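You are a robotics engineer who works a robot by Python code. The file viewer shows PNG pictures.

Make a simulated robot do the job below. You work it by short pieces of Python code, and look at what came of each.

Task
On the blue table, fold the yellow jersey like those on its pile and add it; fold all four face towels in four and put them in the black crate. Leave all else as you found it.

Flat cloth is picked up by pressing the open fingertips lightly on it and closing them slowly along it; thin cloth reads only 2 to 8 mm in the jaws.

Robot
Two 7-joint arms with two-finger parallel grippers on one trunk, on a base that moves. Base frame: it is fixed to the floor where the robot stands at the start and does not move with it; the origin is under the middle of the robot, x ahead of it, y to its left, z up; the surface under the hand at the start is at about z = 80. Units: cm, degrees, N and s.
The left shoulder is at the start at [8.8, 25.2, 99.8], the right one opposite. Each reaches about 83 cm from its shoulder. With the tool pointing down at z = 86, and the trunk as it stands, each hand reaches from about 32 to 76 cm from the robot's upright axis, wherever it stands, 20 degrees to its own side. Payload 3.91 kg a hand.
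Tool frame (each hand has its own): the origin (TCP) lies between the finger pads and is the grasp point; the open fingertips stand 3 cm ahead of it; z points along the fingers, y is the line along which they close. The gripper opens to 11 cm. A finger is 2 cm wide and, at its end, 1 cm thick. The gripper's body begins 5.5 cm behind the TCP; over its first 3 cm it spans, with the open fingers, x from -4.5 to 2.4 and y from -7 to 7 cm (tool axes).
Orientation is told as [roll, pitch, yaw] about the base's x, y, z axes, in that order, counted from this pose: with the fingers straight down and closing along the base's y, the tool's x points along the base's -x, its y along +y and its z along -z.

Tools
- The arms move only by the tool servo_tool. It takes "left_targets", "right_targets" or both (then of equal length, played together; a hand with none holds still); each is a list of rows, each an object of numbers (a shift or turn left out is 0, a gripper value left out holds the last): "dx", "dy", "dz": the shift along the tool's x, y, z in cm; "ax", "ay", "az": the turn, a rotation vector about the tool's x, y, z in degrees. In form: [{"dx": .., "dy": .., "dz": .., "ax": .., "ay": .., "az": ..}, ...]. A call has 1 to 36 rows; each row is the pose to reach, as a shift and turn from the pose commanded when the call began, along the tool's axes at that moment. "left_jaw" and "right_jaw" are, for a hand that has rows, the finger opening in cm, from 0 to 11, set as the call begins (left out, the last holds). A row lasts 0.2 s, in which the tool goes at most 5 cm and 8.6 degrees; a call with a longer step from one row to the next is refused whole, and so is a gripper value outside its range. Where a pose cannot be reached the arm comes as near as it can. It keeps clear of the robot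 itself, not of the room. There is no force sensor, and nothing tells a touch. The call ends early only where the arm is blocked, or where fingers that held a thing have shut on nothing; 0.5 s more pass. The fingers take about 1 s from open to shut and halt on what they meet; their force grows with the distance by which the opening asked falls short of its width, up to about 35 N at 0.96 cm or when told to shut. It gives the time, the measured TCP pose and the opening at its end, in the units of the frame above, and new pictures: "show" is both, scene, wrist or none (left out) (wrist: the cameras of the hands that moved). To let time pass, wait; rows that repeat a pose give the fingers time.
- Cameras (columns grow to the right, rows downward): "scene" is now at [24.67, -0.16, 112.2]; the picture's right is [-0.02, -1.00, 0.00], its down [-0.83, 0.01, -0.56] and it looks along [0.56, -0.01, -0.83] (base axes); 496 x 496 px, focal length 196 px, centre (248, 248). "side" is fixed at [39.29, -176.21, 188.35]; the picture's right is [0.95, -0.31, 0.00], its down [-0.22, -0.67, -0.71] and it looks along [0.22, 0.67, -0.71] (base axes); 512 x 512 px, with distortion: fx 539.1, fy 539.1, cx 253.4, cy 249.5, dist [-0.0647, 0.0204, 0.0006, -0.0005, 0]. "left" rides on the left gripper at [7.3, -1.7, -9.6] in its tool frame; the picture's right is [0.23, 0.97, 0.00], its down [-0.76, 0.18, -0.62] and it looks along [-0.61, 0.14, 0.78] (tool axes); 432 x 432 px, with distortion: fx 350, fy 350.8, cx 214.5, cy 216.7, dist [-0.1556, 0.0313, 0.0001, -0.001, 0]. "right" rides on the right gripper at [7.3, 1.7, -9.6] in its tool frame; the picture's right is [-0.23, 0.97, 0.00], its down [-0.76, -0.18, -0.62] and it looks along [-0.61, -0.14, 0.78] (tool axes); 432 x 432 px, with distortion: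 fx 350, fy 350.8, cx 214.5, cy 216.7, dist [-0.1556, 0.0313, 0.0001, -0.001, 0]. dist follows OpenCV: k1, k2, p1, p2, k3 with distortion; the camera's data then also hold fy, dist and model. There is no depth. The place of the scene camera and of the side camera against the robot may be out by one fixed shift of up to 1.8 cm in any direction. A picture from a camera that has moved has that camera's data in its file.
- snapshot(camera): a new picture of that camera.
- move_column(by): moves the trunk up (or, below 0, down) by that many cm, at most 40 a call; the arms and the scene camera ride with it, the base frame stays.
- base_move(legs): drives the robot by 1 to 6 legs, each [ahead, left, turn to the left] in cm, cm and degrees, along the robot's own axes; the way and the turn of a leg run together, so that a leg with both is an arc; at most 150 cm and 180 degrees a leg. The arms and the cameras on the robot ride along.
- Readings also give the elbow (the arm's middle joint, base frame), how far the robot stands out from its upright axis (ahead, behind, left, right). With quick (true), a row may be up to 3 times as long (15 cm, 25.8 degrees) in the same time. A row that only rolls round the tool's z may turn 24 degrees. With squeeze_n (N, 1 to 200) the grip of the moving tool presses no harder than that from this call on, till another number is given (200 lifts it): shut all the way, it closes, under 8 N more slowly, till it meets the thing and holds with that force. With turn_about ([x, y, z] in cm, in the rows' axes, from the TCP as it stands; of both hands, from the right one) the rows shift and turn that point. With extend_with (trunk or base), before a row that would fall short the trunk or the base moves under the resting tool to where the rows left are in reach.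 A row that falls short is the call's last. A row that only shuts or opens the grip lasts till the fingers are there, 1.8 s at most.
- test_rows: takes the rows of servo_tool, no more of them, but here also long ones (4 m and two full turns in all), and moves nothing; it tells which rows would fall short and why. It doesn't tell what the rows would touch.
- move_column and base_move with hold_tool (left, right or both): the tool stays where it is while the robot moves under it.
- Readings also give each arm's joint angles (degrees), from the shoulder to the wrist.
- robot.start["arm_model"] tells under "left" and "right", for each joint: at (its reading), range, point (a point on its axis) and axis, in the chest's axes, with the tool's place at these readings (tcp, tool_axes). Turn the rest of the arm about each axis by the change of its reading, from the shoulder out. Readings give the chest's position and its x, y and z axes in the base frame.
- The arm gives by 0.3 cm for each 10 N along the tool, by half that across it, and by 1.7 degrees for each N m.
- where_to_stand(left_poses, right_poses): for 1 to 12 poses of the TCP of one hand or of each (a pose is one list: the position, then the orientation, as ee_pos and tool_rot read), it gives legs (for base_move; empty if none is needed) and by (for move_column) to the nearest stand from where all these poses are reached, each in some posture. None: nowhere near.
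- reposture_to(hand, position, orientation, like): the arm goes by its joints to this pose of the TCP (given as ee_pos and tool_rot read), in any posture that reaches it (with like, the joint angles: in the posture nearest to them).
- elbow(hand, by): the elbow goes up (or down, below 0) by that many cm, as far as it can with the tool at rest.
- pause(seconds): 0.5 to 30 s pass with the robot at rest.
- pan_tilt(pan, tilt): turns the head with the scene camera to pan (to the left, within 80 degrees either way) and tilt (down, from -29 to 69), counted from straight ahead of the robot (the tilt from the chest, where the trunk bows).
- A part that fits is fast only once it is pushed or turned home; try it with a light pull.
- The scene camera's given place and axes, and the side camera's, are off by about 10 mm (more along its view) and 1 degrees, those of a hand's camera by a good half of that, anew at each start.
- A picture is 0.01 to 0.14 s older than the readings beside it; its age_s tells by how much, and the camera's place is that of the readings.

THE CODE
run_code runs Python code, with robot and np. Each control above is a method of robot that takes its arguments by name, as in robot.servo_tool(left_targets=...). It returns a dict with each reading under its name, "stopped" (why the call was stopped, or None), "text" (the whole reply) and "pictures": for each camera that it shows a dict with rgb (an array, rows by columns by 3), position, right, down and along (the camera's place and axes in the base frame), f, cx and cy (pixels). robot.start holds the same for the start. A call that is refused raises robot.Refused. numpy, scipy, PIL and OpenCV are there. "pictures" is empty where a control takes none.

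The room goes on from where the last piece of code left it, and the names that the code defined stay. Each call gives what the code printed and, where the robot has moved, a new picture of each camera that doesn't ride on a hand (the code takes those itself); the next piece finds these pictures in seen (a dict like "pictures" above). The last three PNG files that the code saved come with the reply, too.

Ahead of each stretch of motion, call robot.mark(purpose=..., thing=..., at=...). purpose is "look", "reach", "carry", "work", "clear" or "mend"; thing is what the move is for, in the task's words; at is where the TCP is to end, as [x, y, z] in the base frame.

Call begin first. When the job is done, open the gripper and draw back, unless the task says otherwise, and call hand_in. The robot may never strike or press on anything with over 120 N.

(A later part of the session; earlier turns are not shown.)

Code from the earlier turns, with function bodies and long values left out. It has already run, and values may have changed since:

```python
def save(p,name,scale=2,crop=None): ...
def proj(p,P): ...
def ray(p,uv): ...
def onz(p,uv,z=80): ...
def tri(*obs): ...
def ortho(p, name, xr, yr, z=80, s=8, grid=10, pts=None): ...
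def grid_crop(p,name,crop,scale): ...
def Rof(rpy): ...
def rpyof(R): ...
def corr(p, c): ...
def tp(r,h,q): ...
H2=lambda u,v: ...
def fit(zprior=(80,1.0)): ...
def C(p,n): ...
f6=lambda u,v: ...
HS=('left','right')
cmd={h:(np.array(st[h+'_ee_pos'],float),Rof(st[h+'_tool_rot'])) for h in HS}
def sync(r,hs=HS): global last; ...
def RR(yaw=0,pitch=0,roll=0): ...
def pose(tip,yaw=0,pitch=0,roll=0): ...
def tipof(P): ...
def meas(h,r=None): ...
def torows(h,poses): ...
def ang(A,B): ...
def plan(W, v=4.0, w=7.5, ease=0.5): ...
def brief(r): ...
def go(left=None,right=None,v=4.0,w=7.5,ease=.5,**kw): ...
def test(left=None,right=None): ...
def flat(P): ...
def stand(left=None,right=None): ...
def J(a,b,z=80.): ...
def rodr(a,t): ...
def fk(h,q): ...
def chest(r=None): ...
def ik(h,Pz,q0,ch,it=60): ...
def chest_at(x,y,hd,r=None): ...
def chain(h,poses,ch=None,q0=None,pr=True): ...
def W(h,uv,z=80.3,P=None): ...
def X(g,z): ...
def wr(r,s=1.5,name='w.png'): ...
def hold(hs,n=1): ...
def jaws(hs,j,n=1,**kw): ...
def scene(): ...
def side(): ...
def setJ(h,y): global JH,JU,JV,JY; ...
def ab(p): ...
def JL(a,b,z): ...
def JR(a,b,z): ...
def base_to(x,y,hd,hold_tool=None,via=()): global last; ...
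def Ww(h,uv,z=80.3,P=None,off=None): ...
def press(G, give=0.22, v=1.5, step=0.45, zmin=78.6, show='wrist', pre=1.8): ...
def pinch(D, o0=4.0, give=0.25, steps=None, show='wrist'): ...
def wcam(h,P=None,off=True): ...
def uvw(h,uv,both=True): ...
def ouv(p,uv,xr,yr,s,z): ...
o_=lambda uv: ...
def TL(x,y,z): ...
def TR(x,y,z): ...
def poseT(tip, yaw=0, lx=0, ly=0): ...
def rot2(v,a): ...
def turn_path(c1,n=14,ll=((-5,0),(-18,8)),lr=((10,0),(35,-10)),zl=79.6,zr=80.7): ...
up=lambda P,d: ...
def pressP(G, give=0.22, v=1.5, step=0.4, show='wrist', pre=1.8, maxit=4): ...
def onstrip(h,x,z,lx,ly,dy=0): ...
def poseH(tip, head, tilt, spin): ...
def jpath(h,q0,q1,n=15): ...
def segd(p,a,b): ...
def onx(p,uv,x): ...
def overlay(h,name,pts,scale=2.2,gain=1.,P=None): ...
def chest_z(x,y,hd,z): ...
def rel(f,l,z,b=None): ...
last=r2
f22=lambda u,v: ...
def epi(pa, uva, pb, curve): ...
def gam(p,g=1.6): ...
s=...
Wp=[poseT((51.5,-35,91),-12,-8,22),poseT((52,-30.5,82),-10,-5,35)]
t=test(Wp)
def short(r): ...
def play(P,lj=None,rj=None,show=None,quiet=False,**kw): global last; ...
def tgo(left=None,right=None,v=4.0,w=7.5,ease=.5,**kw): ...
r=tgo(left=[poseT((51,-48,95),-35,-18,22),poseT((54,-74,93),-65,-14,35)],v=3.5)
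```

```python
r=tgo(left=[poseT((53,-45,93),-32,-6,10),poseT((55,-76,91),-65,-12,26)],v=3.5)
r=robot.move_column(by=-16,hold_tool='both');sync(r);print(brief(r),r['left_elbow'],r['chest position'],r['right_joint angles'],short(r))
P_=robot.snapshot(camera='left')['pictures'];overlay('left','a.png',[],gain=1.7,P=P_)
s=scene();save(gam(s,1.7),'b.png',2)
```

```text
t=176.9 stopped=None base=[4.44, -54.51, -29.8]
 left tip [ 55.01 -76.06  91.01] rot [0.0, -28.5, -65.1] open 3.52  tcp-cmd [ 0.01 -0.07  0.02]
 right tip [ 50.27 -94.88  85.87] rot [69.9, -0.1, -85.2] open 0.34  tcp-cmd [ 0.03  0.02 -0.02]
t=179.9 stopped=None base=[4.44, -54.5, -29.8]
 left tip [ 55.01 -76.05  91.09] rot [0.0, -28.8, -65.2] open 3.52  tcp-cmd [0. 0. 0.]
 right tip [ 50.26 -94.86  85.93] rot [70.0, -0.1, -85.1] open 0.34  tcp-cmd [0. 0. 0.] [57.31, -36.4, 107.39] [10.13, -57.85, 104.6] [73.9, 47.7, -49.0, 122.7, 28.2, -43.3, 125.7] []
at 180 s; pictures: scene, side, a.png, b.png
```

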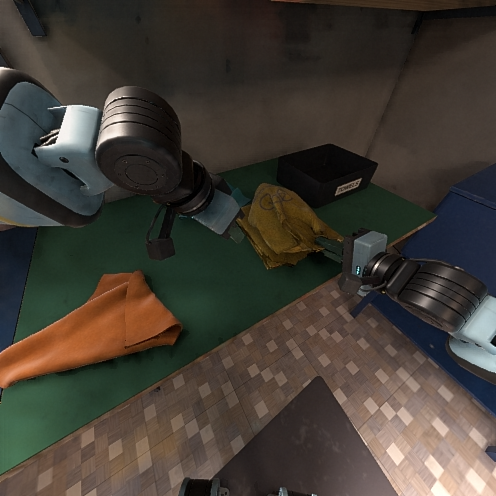

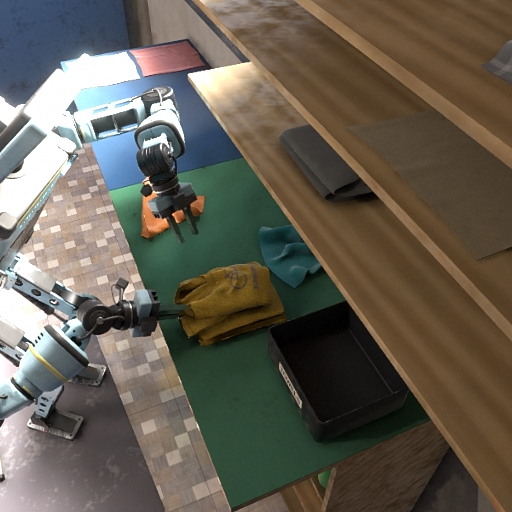

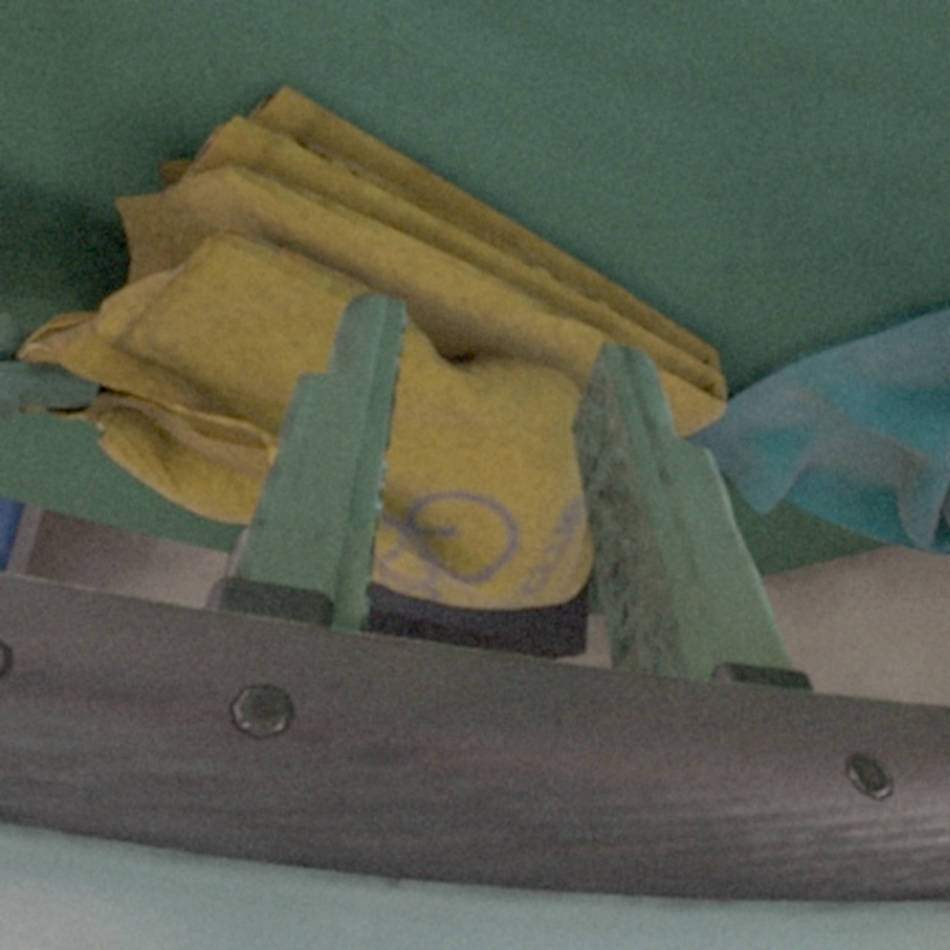

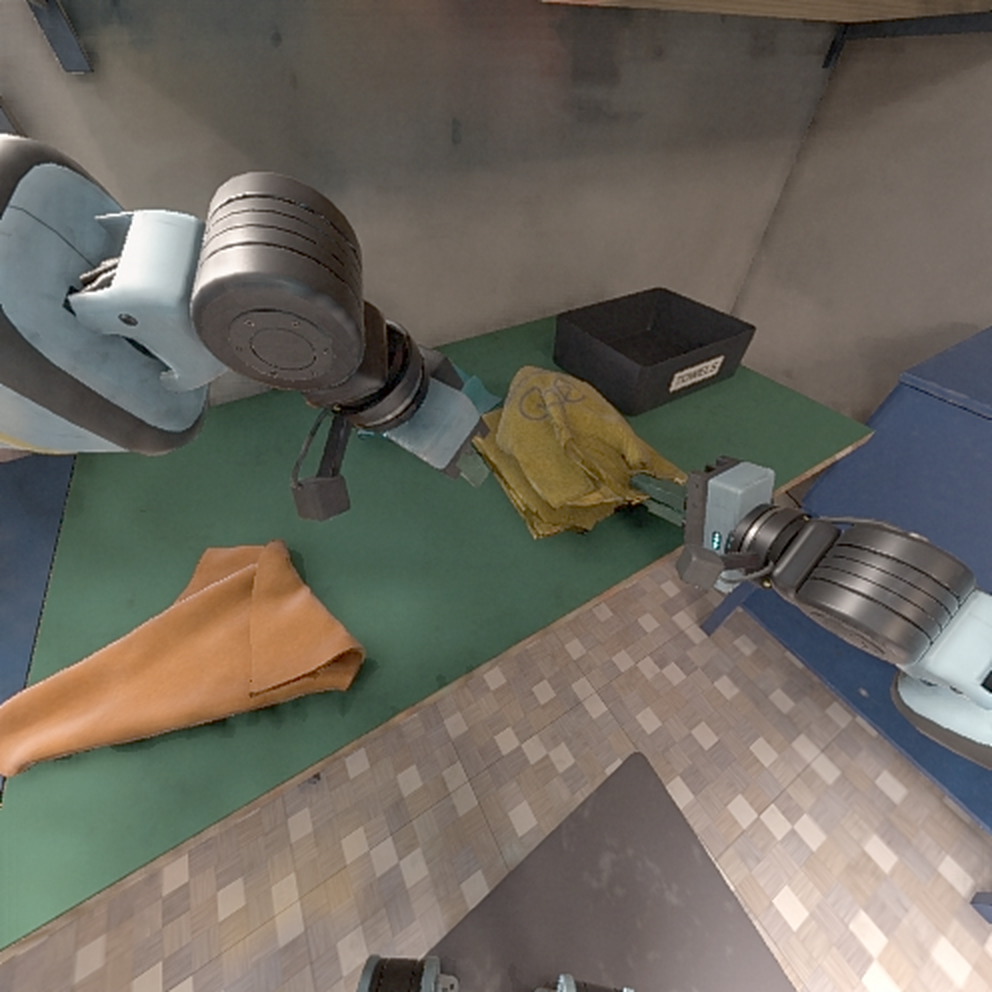

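```python
lay=[poseH((46,-8,111),10,32,-85),poseH((58,-9,104),5,42,-90),poseH((48,-10,95),5,48,-90),poseH((38,-11,84),5,58,-90),poseH((34,-11.5,87),5,58,-90)]
for b in [(-7,15,-20),(-9,10,-15),(-10,5,-10),(-5,20,-30)]:
    print(b,np.round(chain('right',lay,chest_at(*b),q0=[100,30,-80,100,70,-90,120],pr=False),1))
robot.mark(purpose="mend",thing="yellow jersey",at=[37,-11,86])
r=tgo(right=[poseH((53,-94.5,94),5,58,-90),poseH((56,-93,104),6,46,-90),poseH((47,-88,111),10,34,-85)],left=[poseT((55,-72,91),-58,-14,22),poseT((56,-66,90),-48,-17,18),poseT((57,-61,90),-40,-18,14)],v=2.5,show='wrist')
print(r['left_elbow'],r['right_elbow'],r['right_joint angles'])
```

```text
(-7, 15, -20) [1.8 0. ]
(-9, 10, -15) [1.9 0. ]
(-10, 5, -10) [1.9 0. ]
(-5, 20, -30) [0.  3.3]
t=183.2 stopped=None base=[4.44, -54.51, -29.8]
 left tip [ 56.94 -60.93  89.97] rot [0.8, -22.4, -40.1] open 3.52  tcp-cmd [-0.04  0.06 -0.03]
 right tip [ 46.99 -88.08 110.93] rot [33.8, -2.5, -75.8] open 0.34  tcp-cmd [ 0.   -0.09 -0.07]
[55.3, -25.5, 107.21] [18.4, -107.11, 109.29] [131.2, 27.9, -51.8, 101.5, 85.7, -101.3, 117.8]
at 184 s; pictures: scene, side
```

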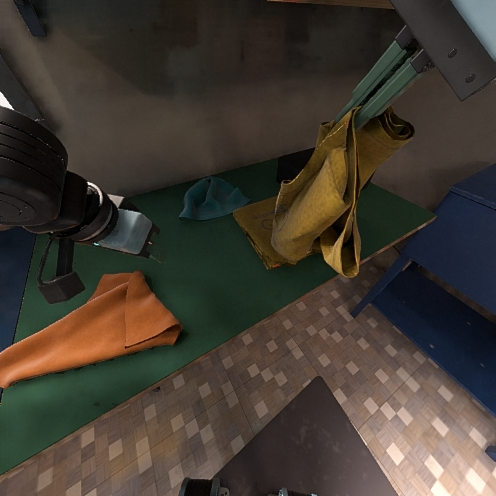

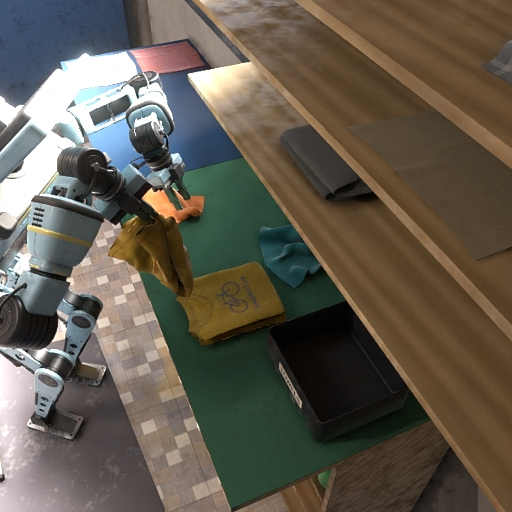

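```python
r=base_to(-3,18,-25);print(r['left_elbow'],r['right_elbow'])
s=C(r['pictures']['scene'],'scene');save(gam(s,1.4),'a.png',4,crop=(240,60,460,320))
sd=side();save(gam(sd,1.0),'b.png',6,crop=(50,20,190,170))
```

```text
[[-39.98612508572882, 60.96943507125622, 4.800000000000001]]
t=193.7 stopped=None base=[-2.94, 17.37, -24.9]
 left tip [50.01 15.15 89.93] rot [0.8, -22.4, -35.5] open 3.52  tcp-cmd [0. 0. 0.]
 right tip [ 42.29 -12.68 110.94] rot [33.9, -2.5, -71.2] open 0.34  tcp-cmd [0. 0. 0.]
[45.5, 50.42, 107.2] [15.31, -33.89, 109.29]
at 195 s; pictures: scene, side, a.png, b.png
```

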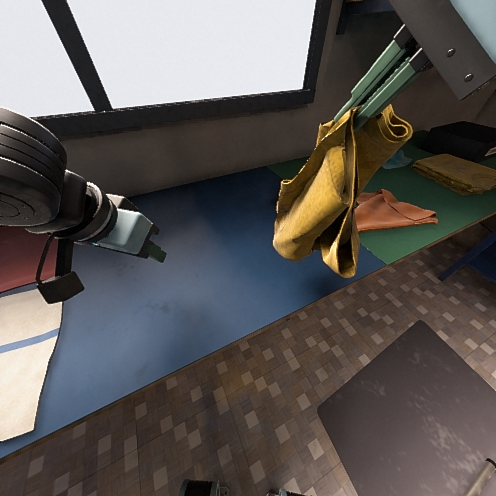

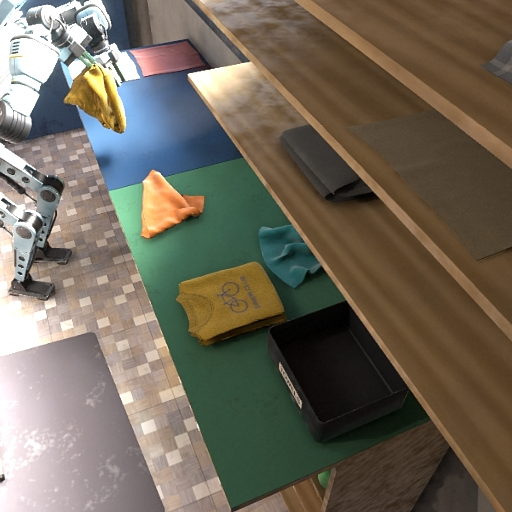

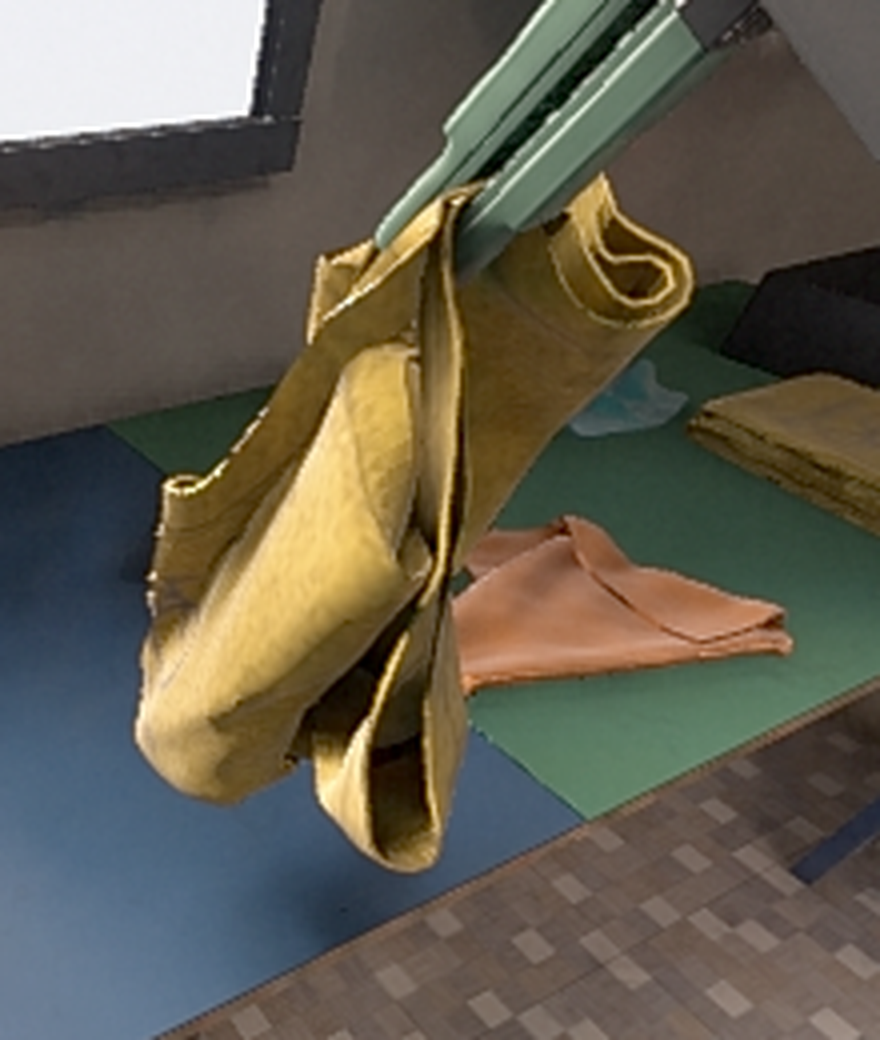

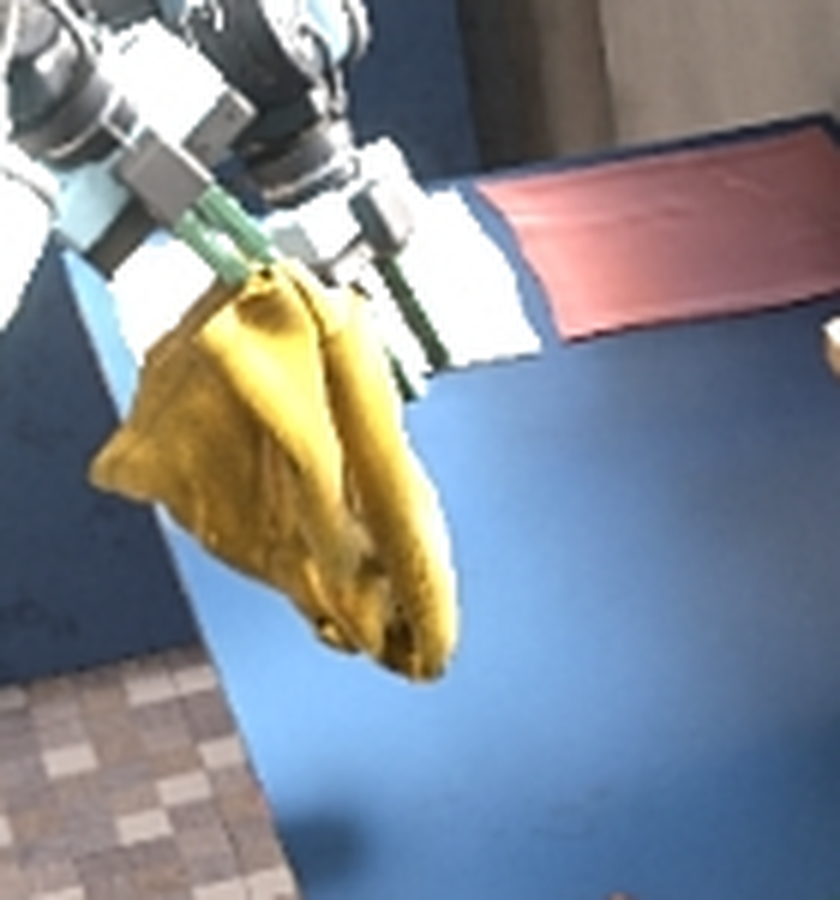

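```python
r=tgo(left=[poseT(rel(47,27,94),-25,-14,8)],right=[poseH(rel(46,-8,110),-5,8,-90)],v=3,quiet=True);print(r['right_joint angles'])
r=base_to(15,-3,5)
Wp=[poseT((58.5,-6,107),-80,-3,-4)]
W2=[poseT((59,-6,102.5),-82,-2,-4),poseT((68,-5,97),-84,3,-5),poseT((76.5,-4.3,88),-85,8,-6),poseT((79.5,-4,83.8),-85,10,-6)]
print(test(None,Wp+W2));chain('right',Wp+W2)
```

```text
[152.4, 23.9, -75.8, 94.8, 112.9, -107.2, 147.6]
[[21.445694152294756, -17.17599076119752, 29.9]]
t=200.6 stopped=None base=[14.97, -3.13, 4.9]
 left tip [59.04 28.16 94.03] rot [-1.2, -16.1, 5.3] open 3.52  tcp-cmd [0. 0. 0.]
 right tip [ 61.4   -6.77 110.03] rot [8.1, 0.1, -64.8] open 0.33  tcp-cmd [0. 0. 0.]
every row is in reach
right [ 58.  -6. 107.] q [156.  26. -84. 101. 121. -99. 165.] err 0.0 elbow [ 53. -37. 120.] wrist [ 57.  -8. 129.]
right [ 59.  -6. 102.] q [153.  27. -87. 105. 118. -94. 168.] err 0.0 elbow [ 54. -37. 119.] wrist [ 58.  -8. 124.]
right [68. -5. 97.] q [144.  22. -92.  87. 113. -93. 155.] err 0.0 elbow [ 56. -35. 114.] wrist [ 69.  -7. 119.]
right [76. -4. 88.] q [133.  13. -96.  60. 110. -91. 137.] err 0.0 elbow [ 58. -29. 109.] wrist [ 80.  -7. 110.]
right [80. -4. 84.] q [128.   6. -97.  43. 109. -92. 128.] err 0.0 elbow [ 59. -25. 106.] wrist [ 83.  -6. 105.]
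at 201 s; pictures: scene, side
```

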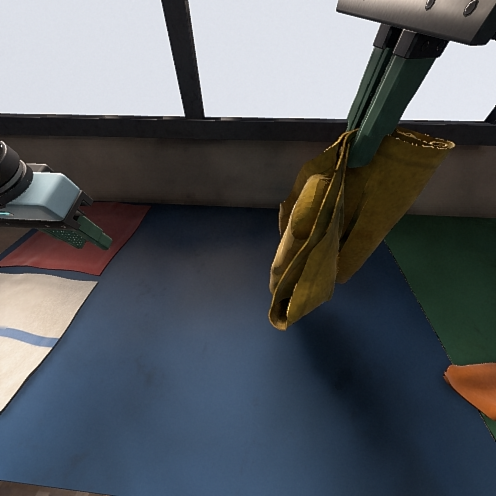

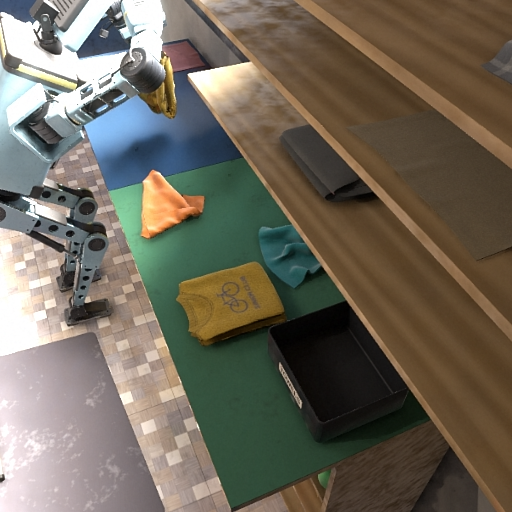

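```python
W2=[poseT((58.5,-5,107),-80,-3,-4),poseT((59,-4.5,102.5),-82,-2,-4),poseT((67.5,-3.8,97),-84,2,-5),poseT((75.5,-3.2,88.5),-85,5,-6),poseT((78.5,-3,84),-85,6,-6)]
r=tgo(right=W2,v=2.2,w=6,show='wrist');overlay('right','a.png',[],gain=1.6,scale=1.6)
s=scene();save(gam(s,1.5),'b.png',5,crop=(170,190,370,380))
```

```text
t=207.7 stopped=None base=[15.0, -3.15, 4.9]
 left tip [59.04 28.16 94.04] rot [-1.2, -16.1, 5.3] open 3.52  tcp-cmd [0.   0.   0.01]
 right tip [78.47 -2.94 84.03] rot [-5.1, 6.3, -85.0] open 0.33  tcp-cmd [-0.05  0.07  0.03]
at 208 s; pictures: scene, side, a.png, b.png
```

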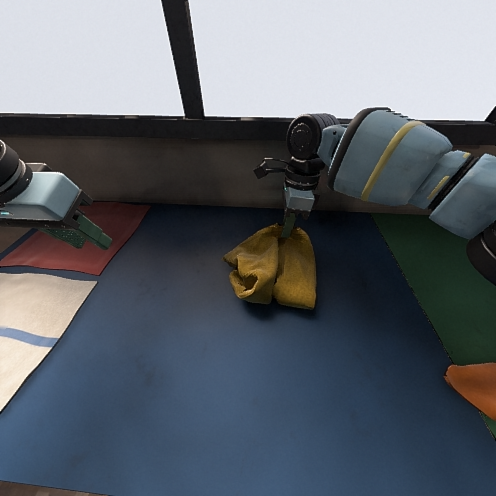

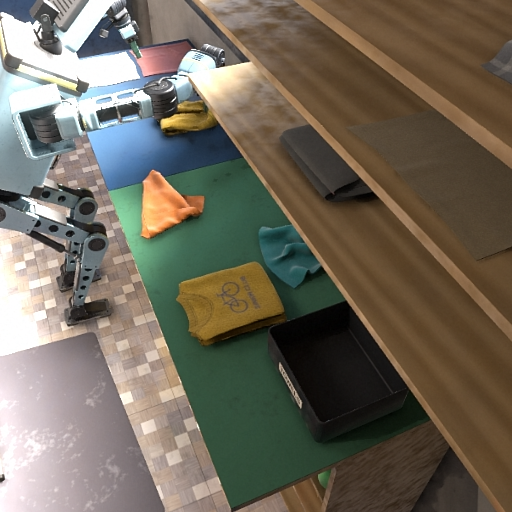

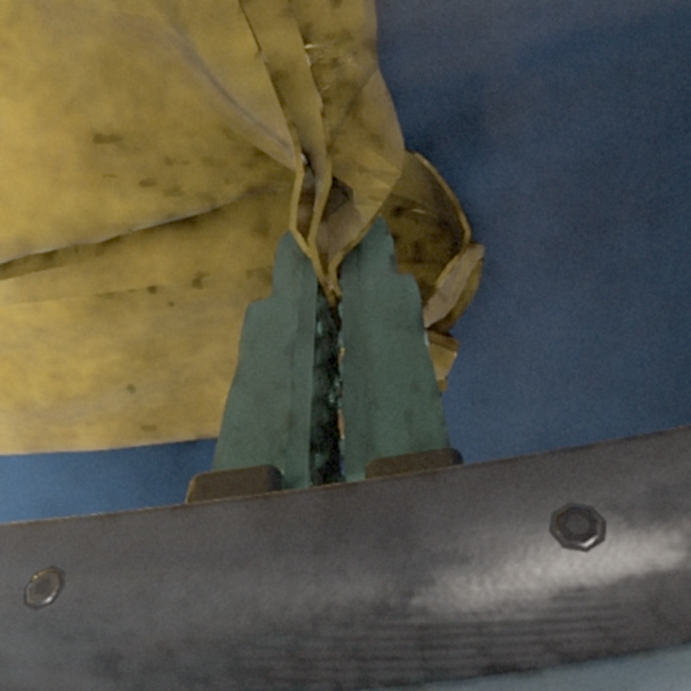

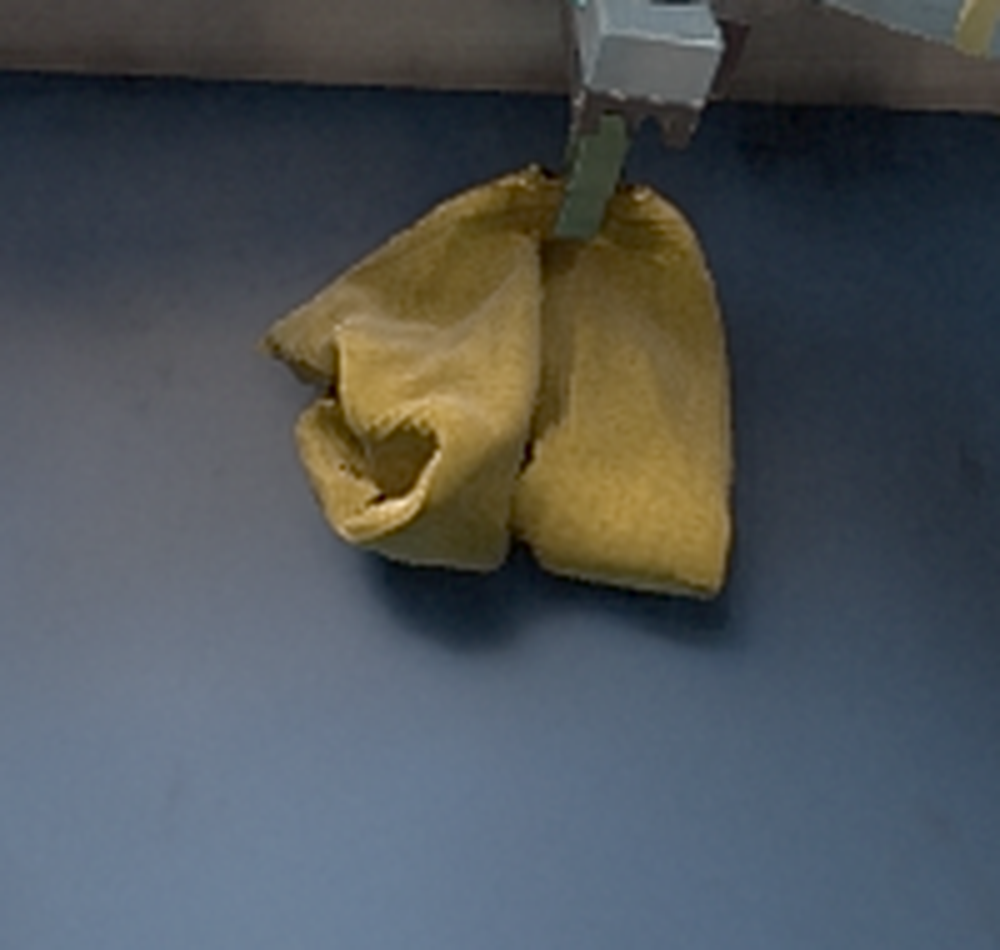

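```python
r=go(right=poseT((79,-3,82.8),-85,6,-6),v=1,quiet=True);r=jaws(['right'],4.0,quiet=True)
cL=onz(s,(223,259),80.5);print(cL)
r=tgo(right=[poseT((79,-3.5,88),-85,4,-8),poseT((77,-9,90),-85,0,-14)],left=[poseT((62,20,92),-30,-12,10),poseT((cL[0]-1,cL[1]+2,89),-60,-8,12)],v=3.5,lj=4,show='wrist');wr(r)
s=scene();save(gam(s,1.5),'b.png',5,crop=(170,190,370,380));sd=side();save(gam(sd,1.2),'c.png',9,crop=(140,75,240,160))
```

```text
[69.41105316 11.12874754 80.5       ]
t=213.2 stopped=None base=[15.0, -3.15, 4.9]
 left tip [68.41 12.99 89.02] rot [1.2, -14.3, -60.2] open 4.04  tcp-cmd [-0.01 -0.15  0.02]
 right tip [77.01 -8.99 89.99] rot [1.1, 13.9, -84.8] open 4.04  tcp-cmd [ 0.02  0.02 -0.01]
at 213 s; pictures: scene, side, w.png, b.png, c.png
```

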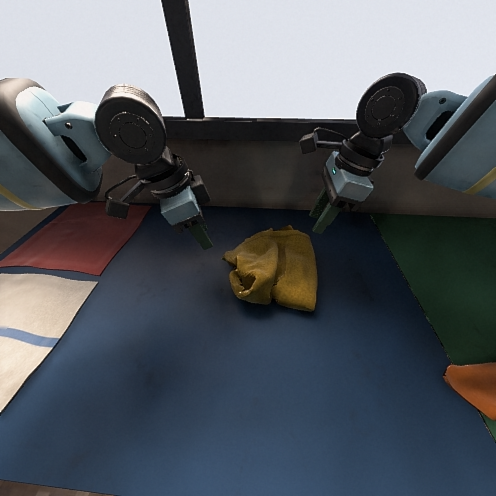

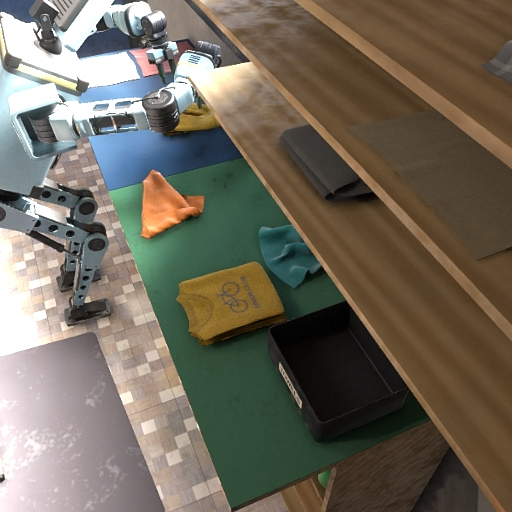

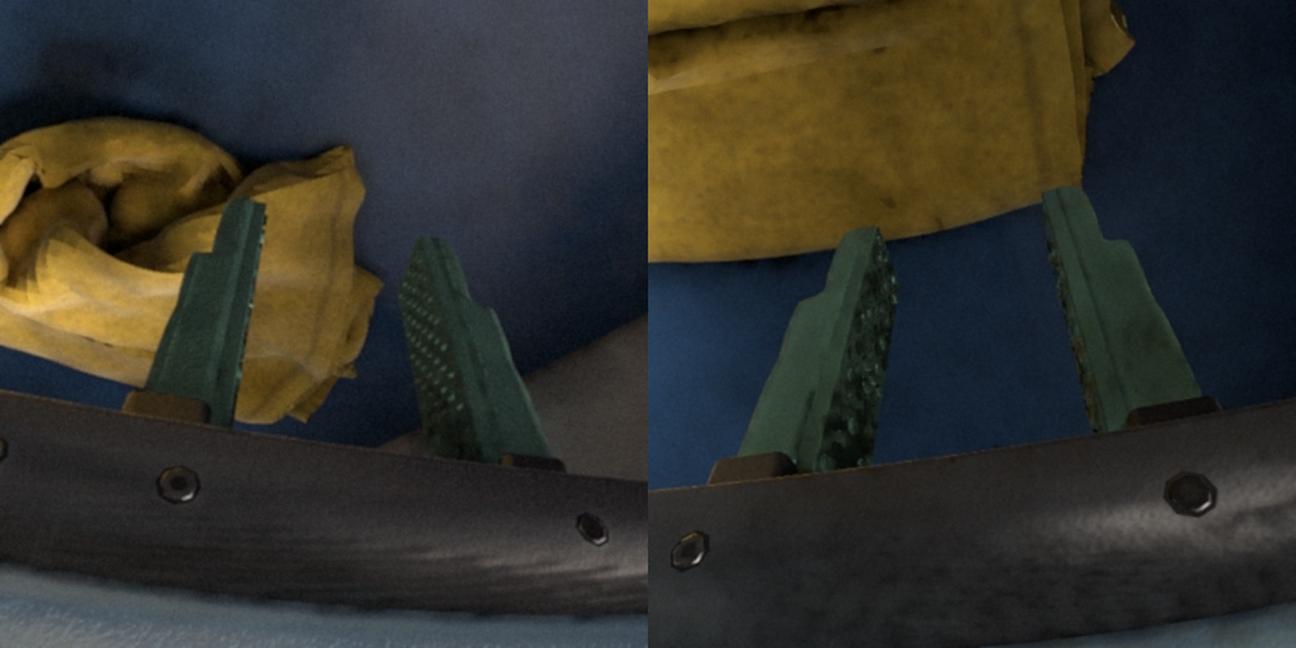

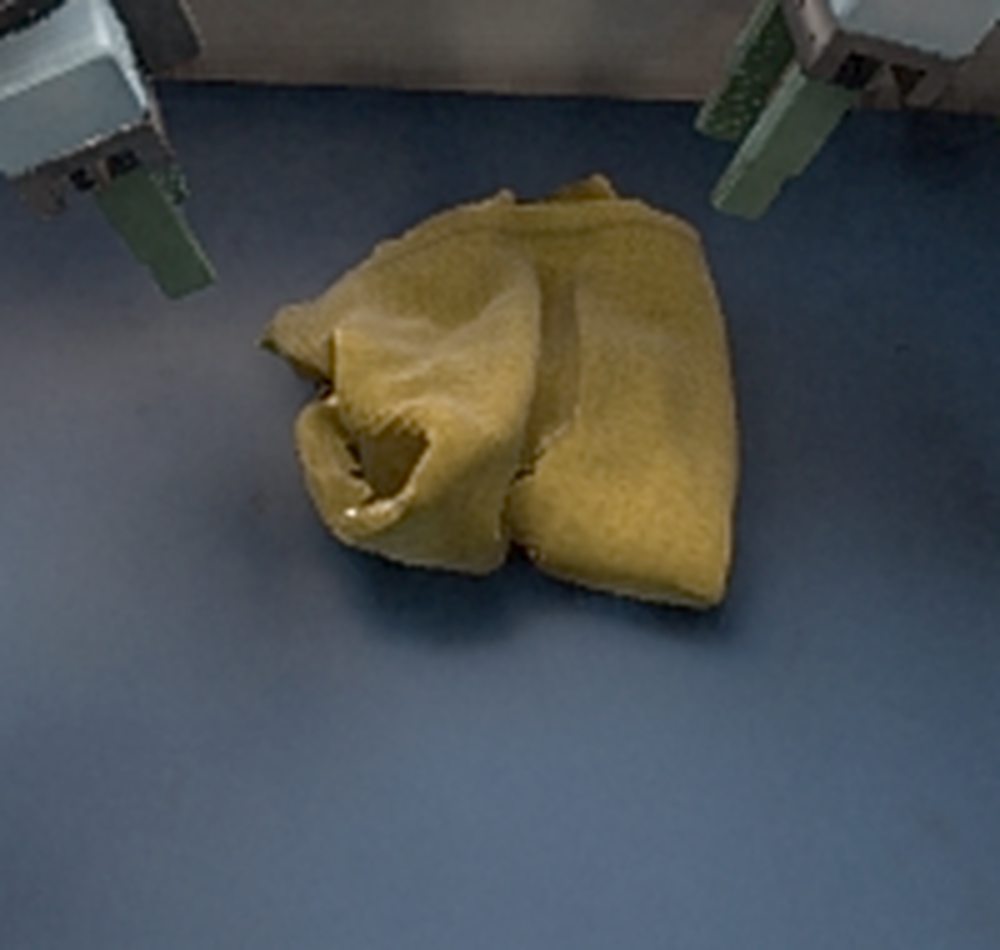

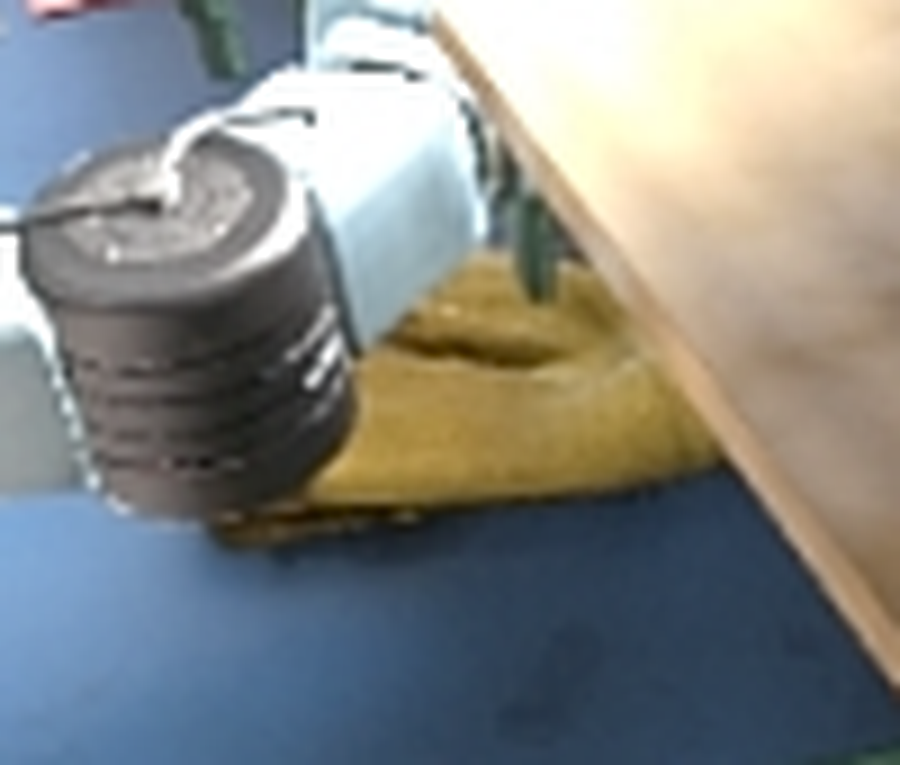

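```python
f5=lambda u,v:(170+(u+.5)/5-.5,190+(v+.5)/5-.5)
lw=wcam('left',off=False);rw=wcam('right',off=False)
for z in (80.3,81.5):
    print(z,'L corner',Ww('left',(352,148),z).round(1),'hem',Ww('left',(365,190),z).round(1),Ww('left',(352,258),z).round(1),'side',Ww('left',(262,166),z).round(1),'| scene',onz(s,f5(262,343),z).round(1),onz(s,f5(300,305),z).round(1))
    print(z,'R corner',Ww('right',(1080,192),z).round(1),'hem',Ww('right',(1080,60),z).round(1),'edge',Ww('right',(900,238),z).round(1),'| scene',onz(s,f5(698,238),z).round(1),'collar tip',Ww('right',(1135,42),z).round(1),onz(s,f5(598,176),z).round(1))
```

```text
80.3 L corner [70.6 11.5 80.3] hem [72.6 10.3 80.3] [75.3  6.8 80.3] side [68.5  8.1 80.3] | scene [69.9 11.5 80.3] [72.6 10.2 80.3]
80.3 R corner [ 81.6 -10.   80.3] hem [81.9 -4.6 80.3] edge [ 73.5 -11.1  80.3] | scene [ 80.9 -10.1  80.3] collar tip [84.2 -4.1 80.3] [85.3 -4.5 80.3]
81.5 L corner [70.1 12.1 81.5] hem [71.9 11.  81.5] [74.4  7.7 81.5] side [68.   8.9 81.5] | scene [68.9 11.1 81.5] [71.6  9.9 81.5]
81.5 R corner [81.4 -9.7 81.5] hem [81.7 -4.7 81.5] edge [ 73.7 -10.8  81.5] | scene [79.7 -9.7 81.5] collar tip [83.9 -4.2 81.5] [83.8 -4.4 81.5]
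at 213 s; pictures: none, as the robot has not moved
```

```python
GL=poseT((71.3,9.1,80.05),-45,3,5);GR=poseT((80.3,-7.5,80.75),-88,6,-14)
r=tgo(left=up(GL,4.5),right=up(GR,4.5),lj=3.7,rj=3.9,v=3,quiet=True)
r=pressP({'left':GL,'right':GR});wr(r)
```

```text
t=215.5 stopped=None base=[14.99, -3.15, 4.9]
 left tip [71.27  8.92 80.16] rot [-5.8, -1.6, -45.2] open 3.74  tcp-cmd [-0.03 -0.17  0.33]
 right tip [80.28 -7.46 80.91] rot [-5.6, 14.4, -88.9] open 4.04  tcp-cmd [-0.02  0.02  0.38]
at 215 s; pictures: scene, side, w.png
```

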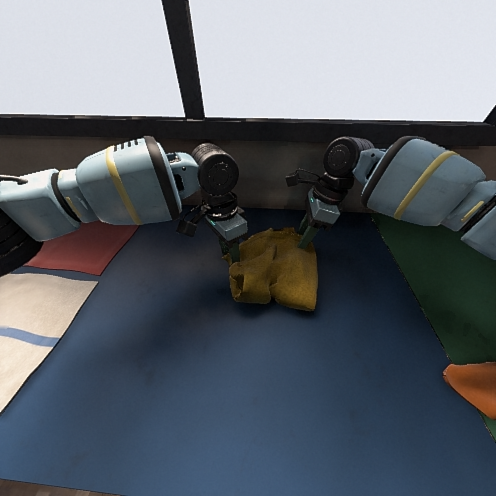

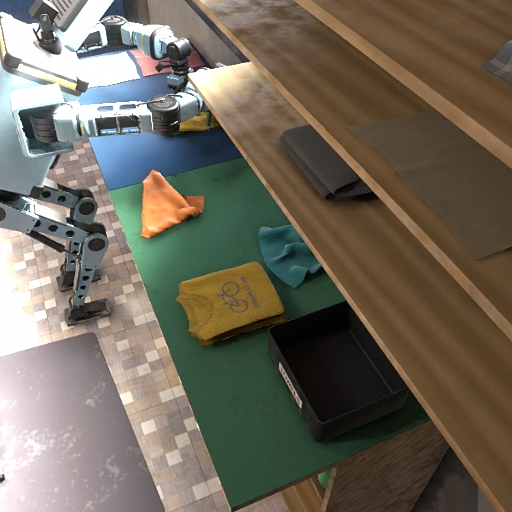

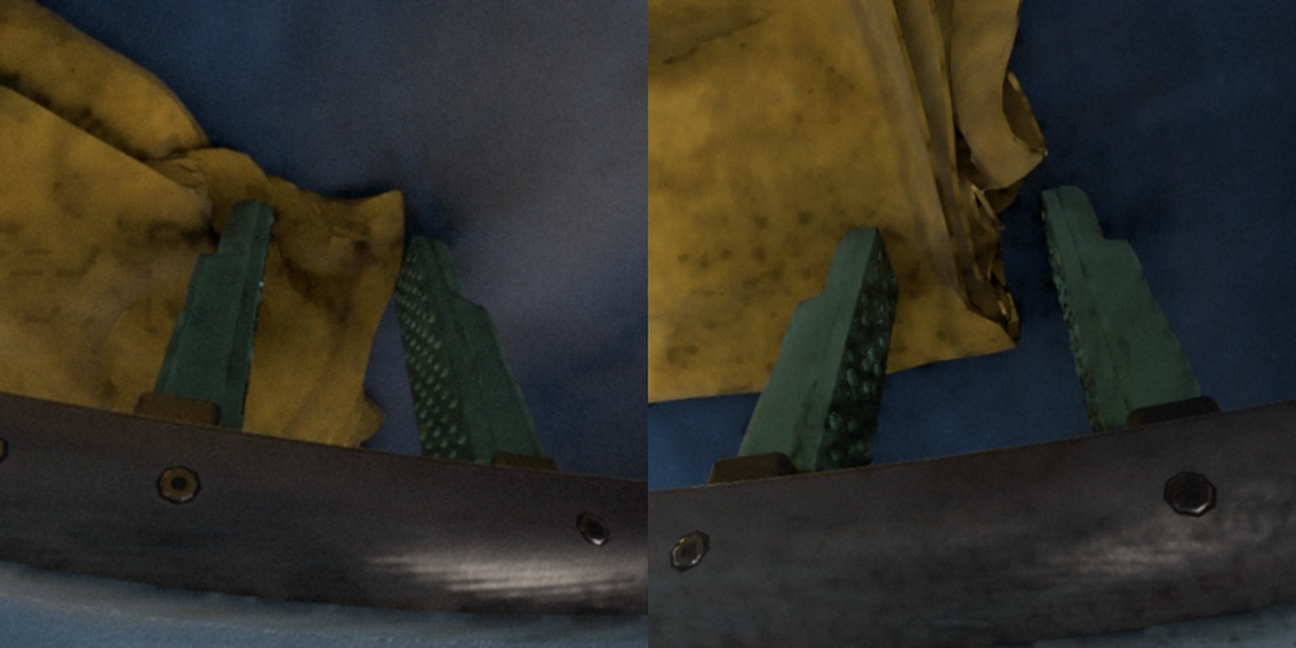

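```python
r=play({'right':[poseT((80.2,-7.6,81.0),-88,-2,-14)]},quiet=True)
r=pinch({'left':(-1.0,-1.0),'right':(-1.5,0)},o0=3.8,give=.2);wr(r)
```

```text
t=218.7 stopped=None base=[14.99, -3.15, 4.9]
 left tip [70.3   7.96 80.29] rot [-5.8, -1.7, -44.9] open 0.40  tcp-cmd [-0.01 -0.12  0.32]
 right tip [78.73 -7.57 81.28] rot [2.9, 14.2, -87.8] open 0.48  tcp-cmd [0.01 0.02 0.18]
at 219 s; pictures: scene, side, w.png
```

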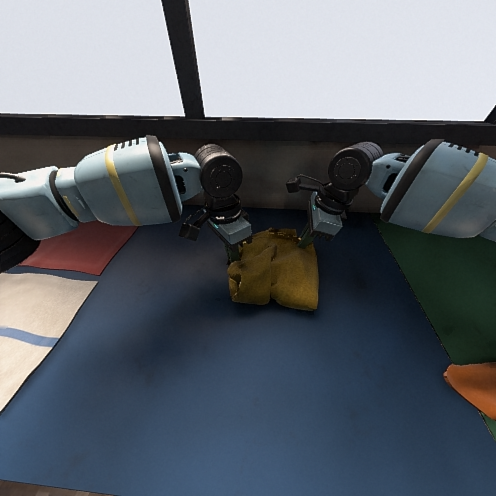

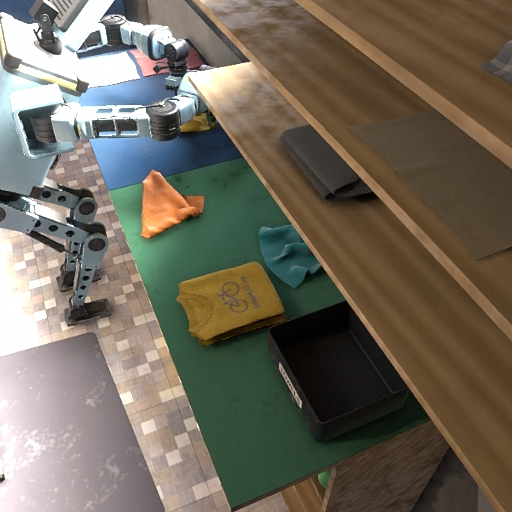

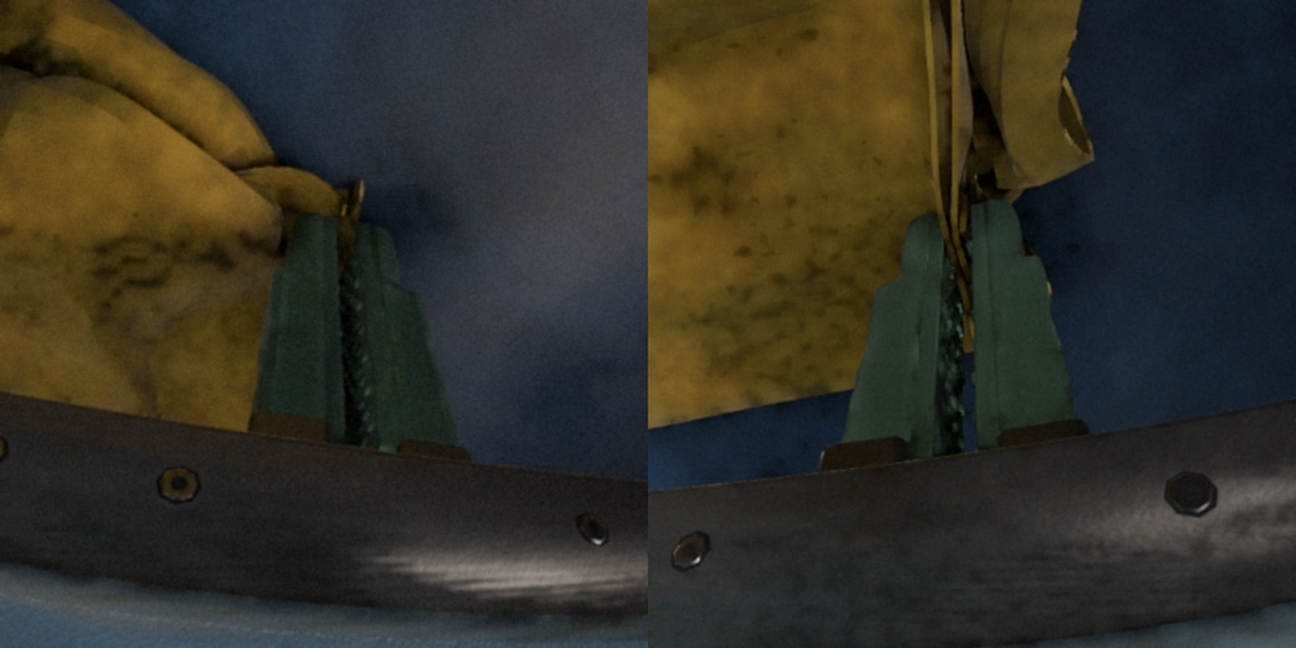

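```python
r=tgo(left=[poseT((69,11,87),-55,0,8),poseT((65,13,95),-72,-5,10),poseT((61,13,100),-82,-8,10)],right=[poseT((76,-7.8,88),-86,-3,-14),poseT((69,-8,96),-85,-5,-14),poseT((64,-8.5,100.5),-85,-8,-14)],v=2.2,w=6,show='wrist');wr(r)
sd=side();save(gam(sd,1.2),'c.png',8,crop=(120,50,240,160))
```

```text
t=221.6 stopped=None base=[14.99, -3.15, 4.9]
 left tip [ 60.89  12.93 100.03] rot [6.3, -11.1, -82.4] open 0.39  tcp-cmd [-0.09 -0.06  0.03]
 right tip [ 63.99  -8.47 100.48] rot [9.5, 13.1, -83.9] open 0.48  tcp-cmd [-0.02  0.03 -0.02]
at 223 s; pictures: scene, side, w.png, c.png
```

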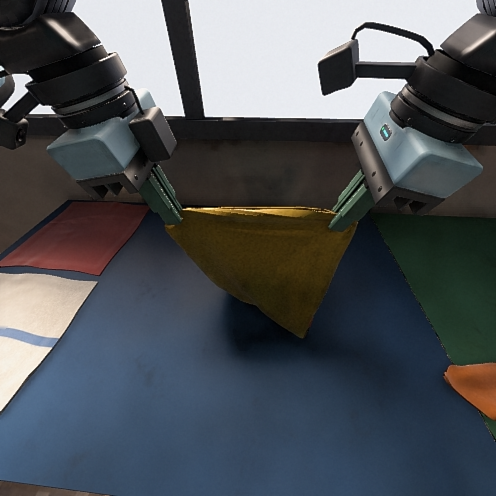

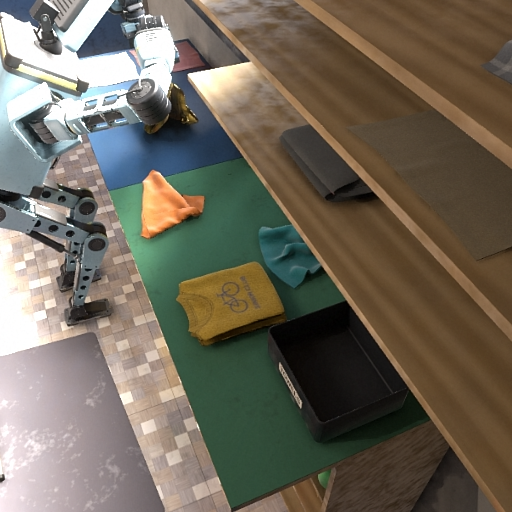

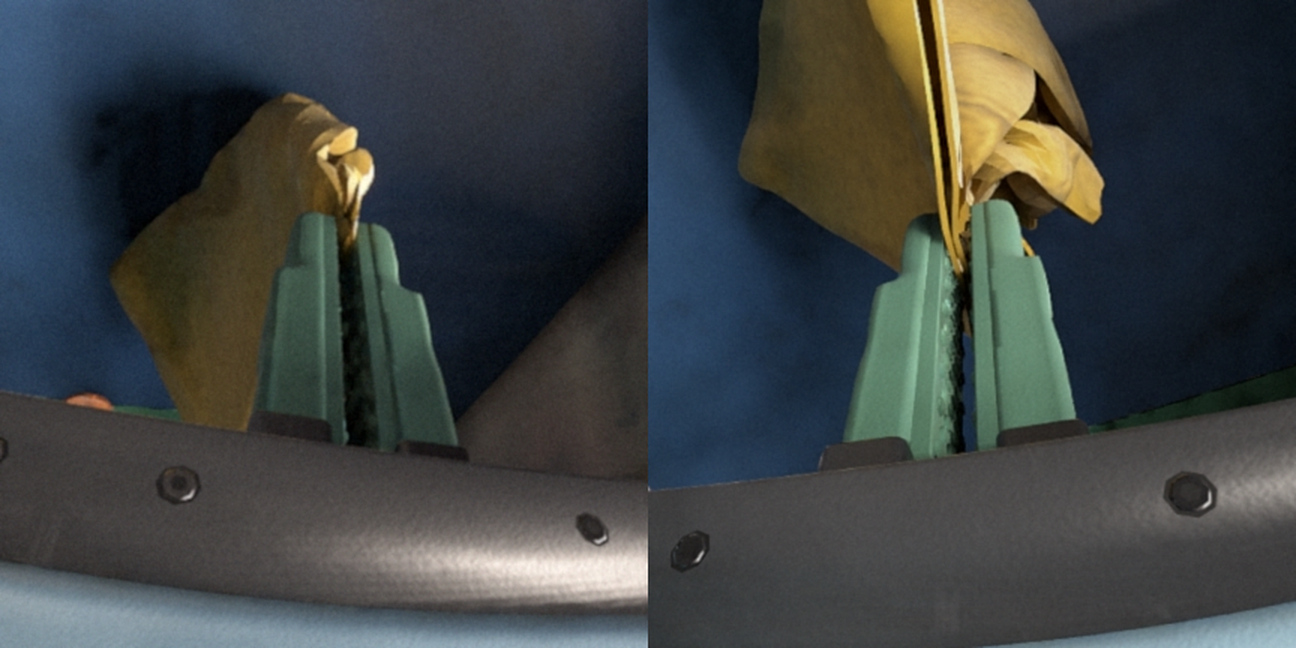

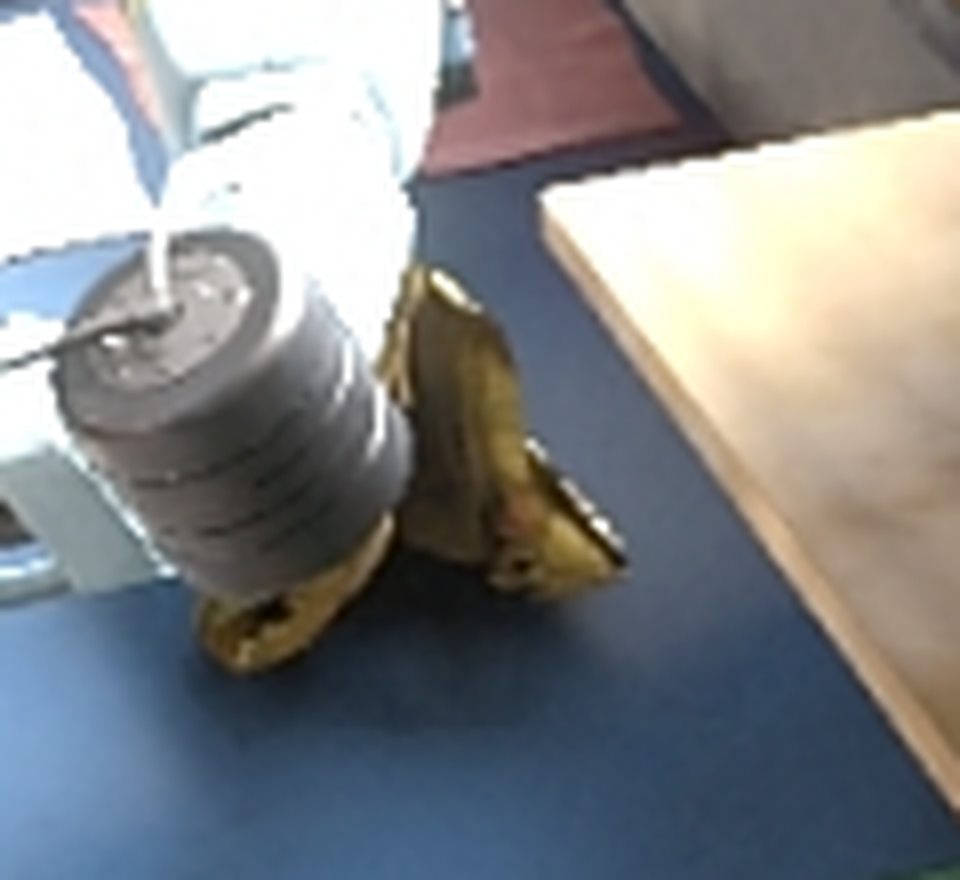

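```python
r=jaws(['left'],4.0,quiet=True)
r=tgo(left=[poseT((60,19,102),-70,-8,10),poseT((60,26,100),-50,-8,10)],right=[poseT((61,-8.5,107),-82,-8,-14),poseT((59,-9,114),-78,-10,-14)],v=2.5,w=6,show='wrist');wr(r)
sd=side();save(gam(sd,1.2),'c.png',6,crop=(100,20,240,160))
```

```text
right hand would fall short: row 6, 7 (row 6: the arm would meet the robot's body; short by 0.8 cm and 1.0 degrees; the last pose is in reach with the trunk moved by 5.0 cm; with extend_with the robot looks for a place from which the rows are in reach)
Traceback (most recent call last):
  File "code95", line 3, in <module>
    r=tgo(left=[poseT((60,19,102),-70,-8,10),poseT((60,26,100),-50,-8,10)],right=[poseT((61,-8.5,107),-82,-8,-14),poseT((59,-9,114),-78,-10,-14)],v=2.5,w=6,show='wrist');wr(r)
  File "code84", line 21, in tgo
    if 'short' in t: print(t);raise RuntimeError('not in reach')
                              ^^^^^^^^^^^^^^^^^^^^^^^^^^^^^^^^^^
RuntimeError: not in reach
at 224 s; pictures: scene, side
```

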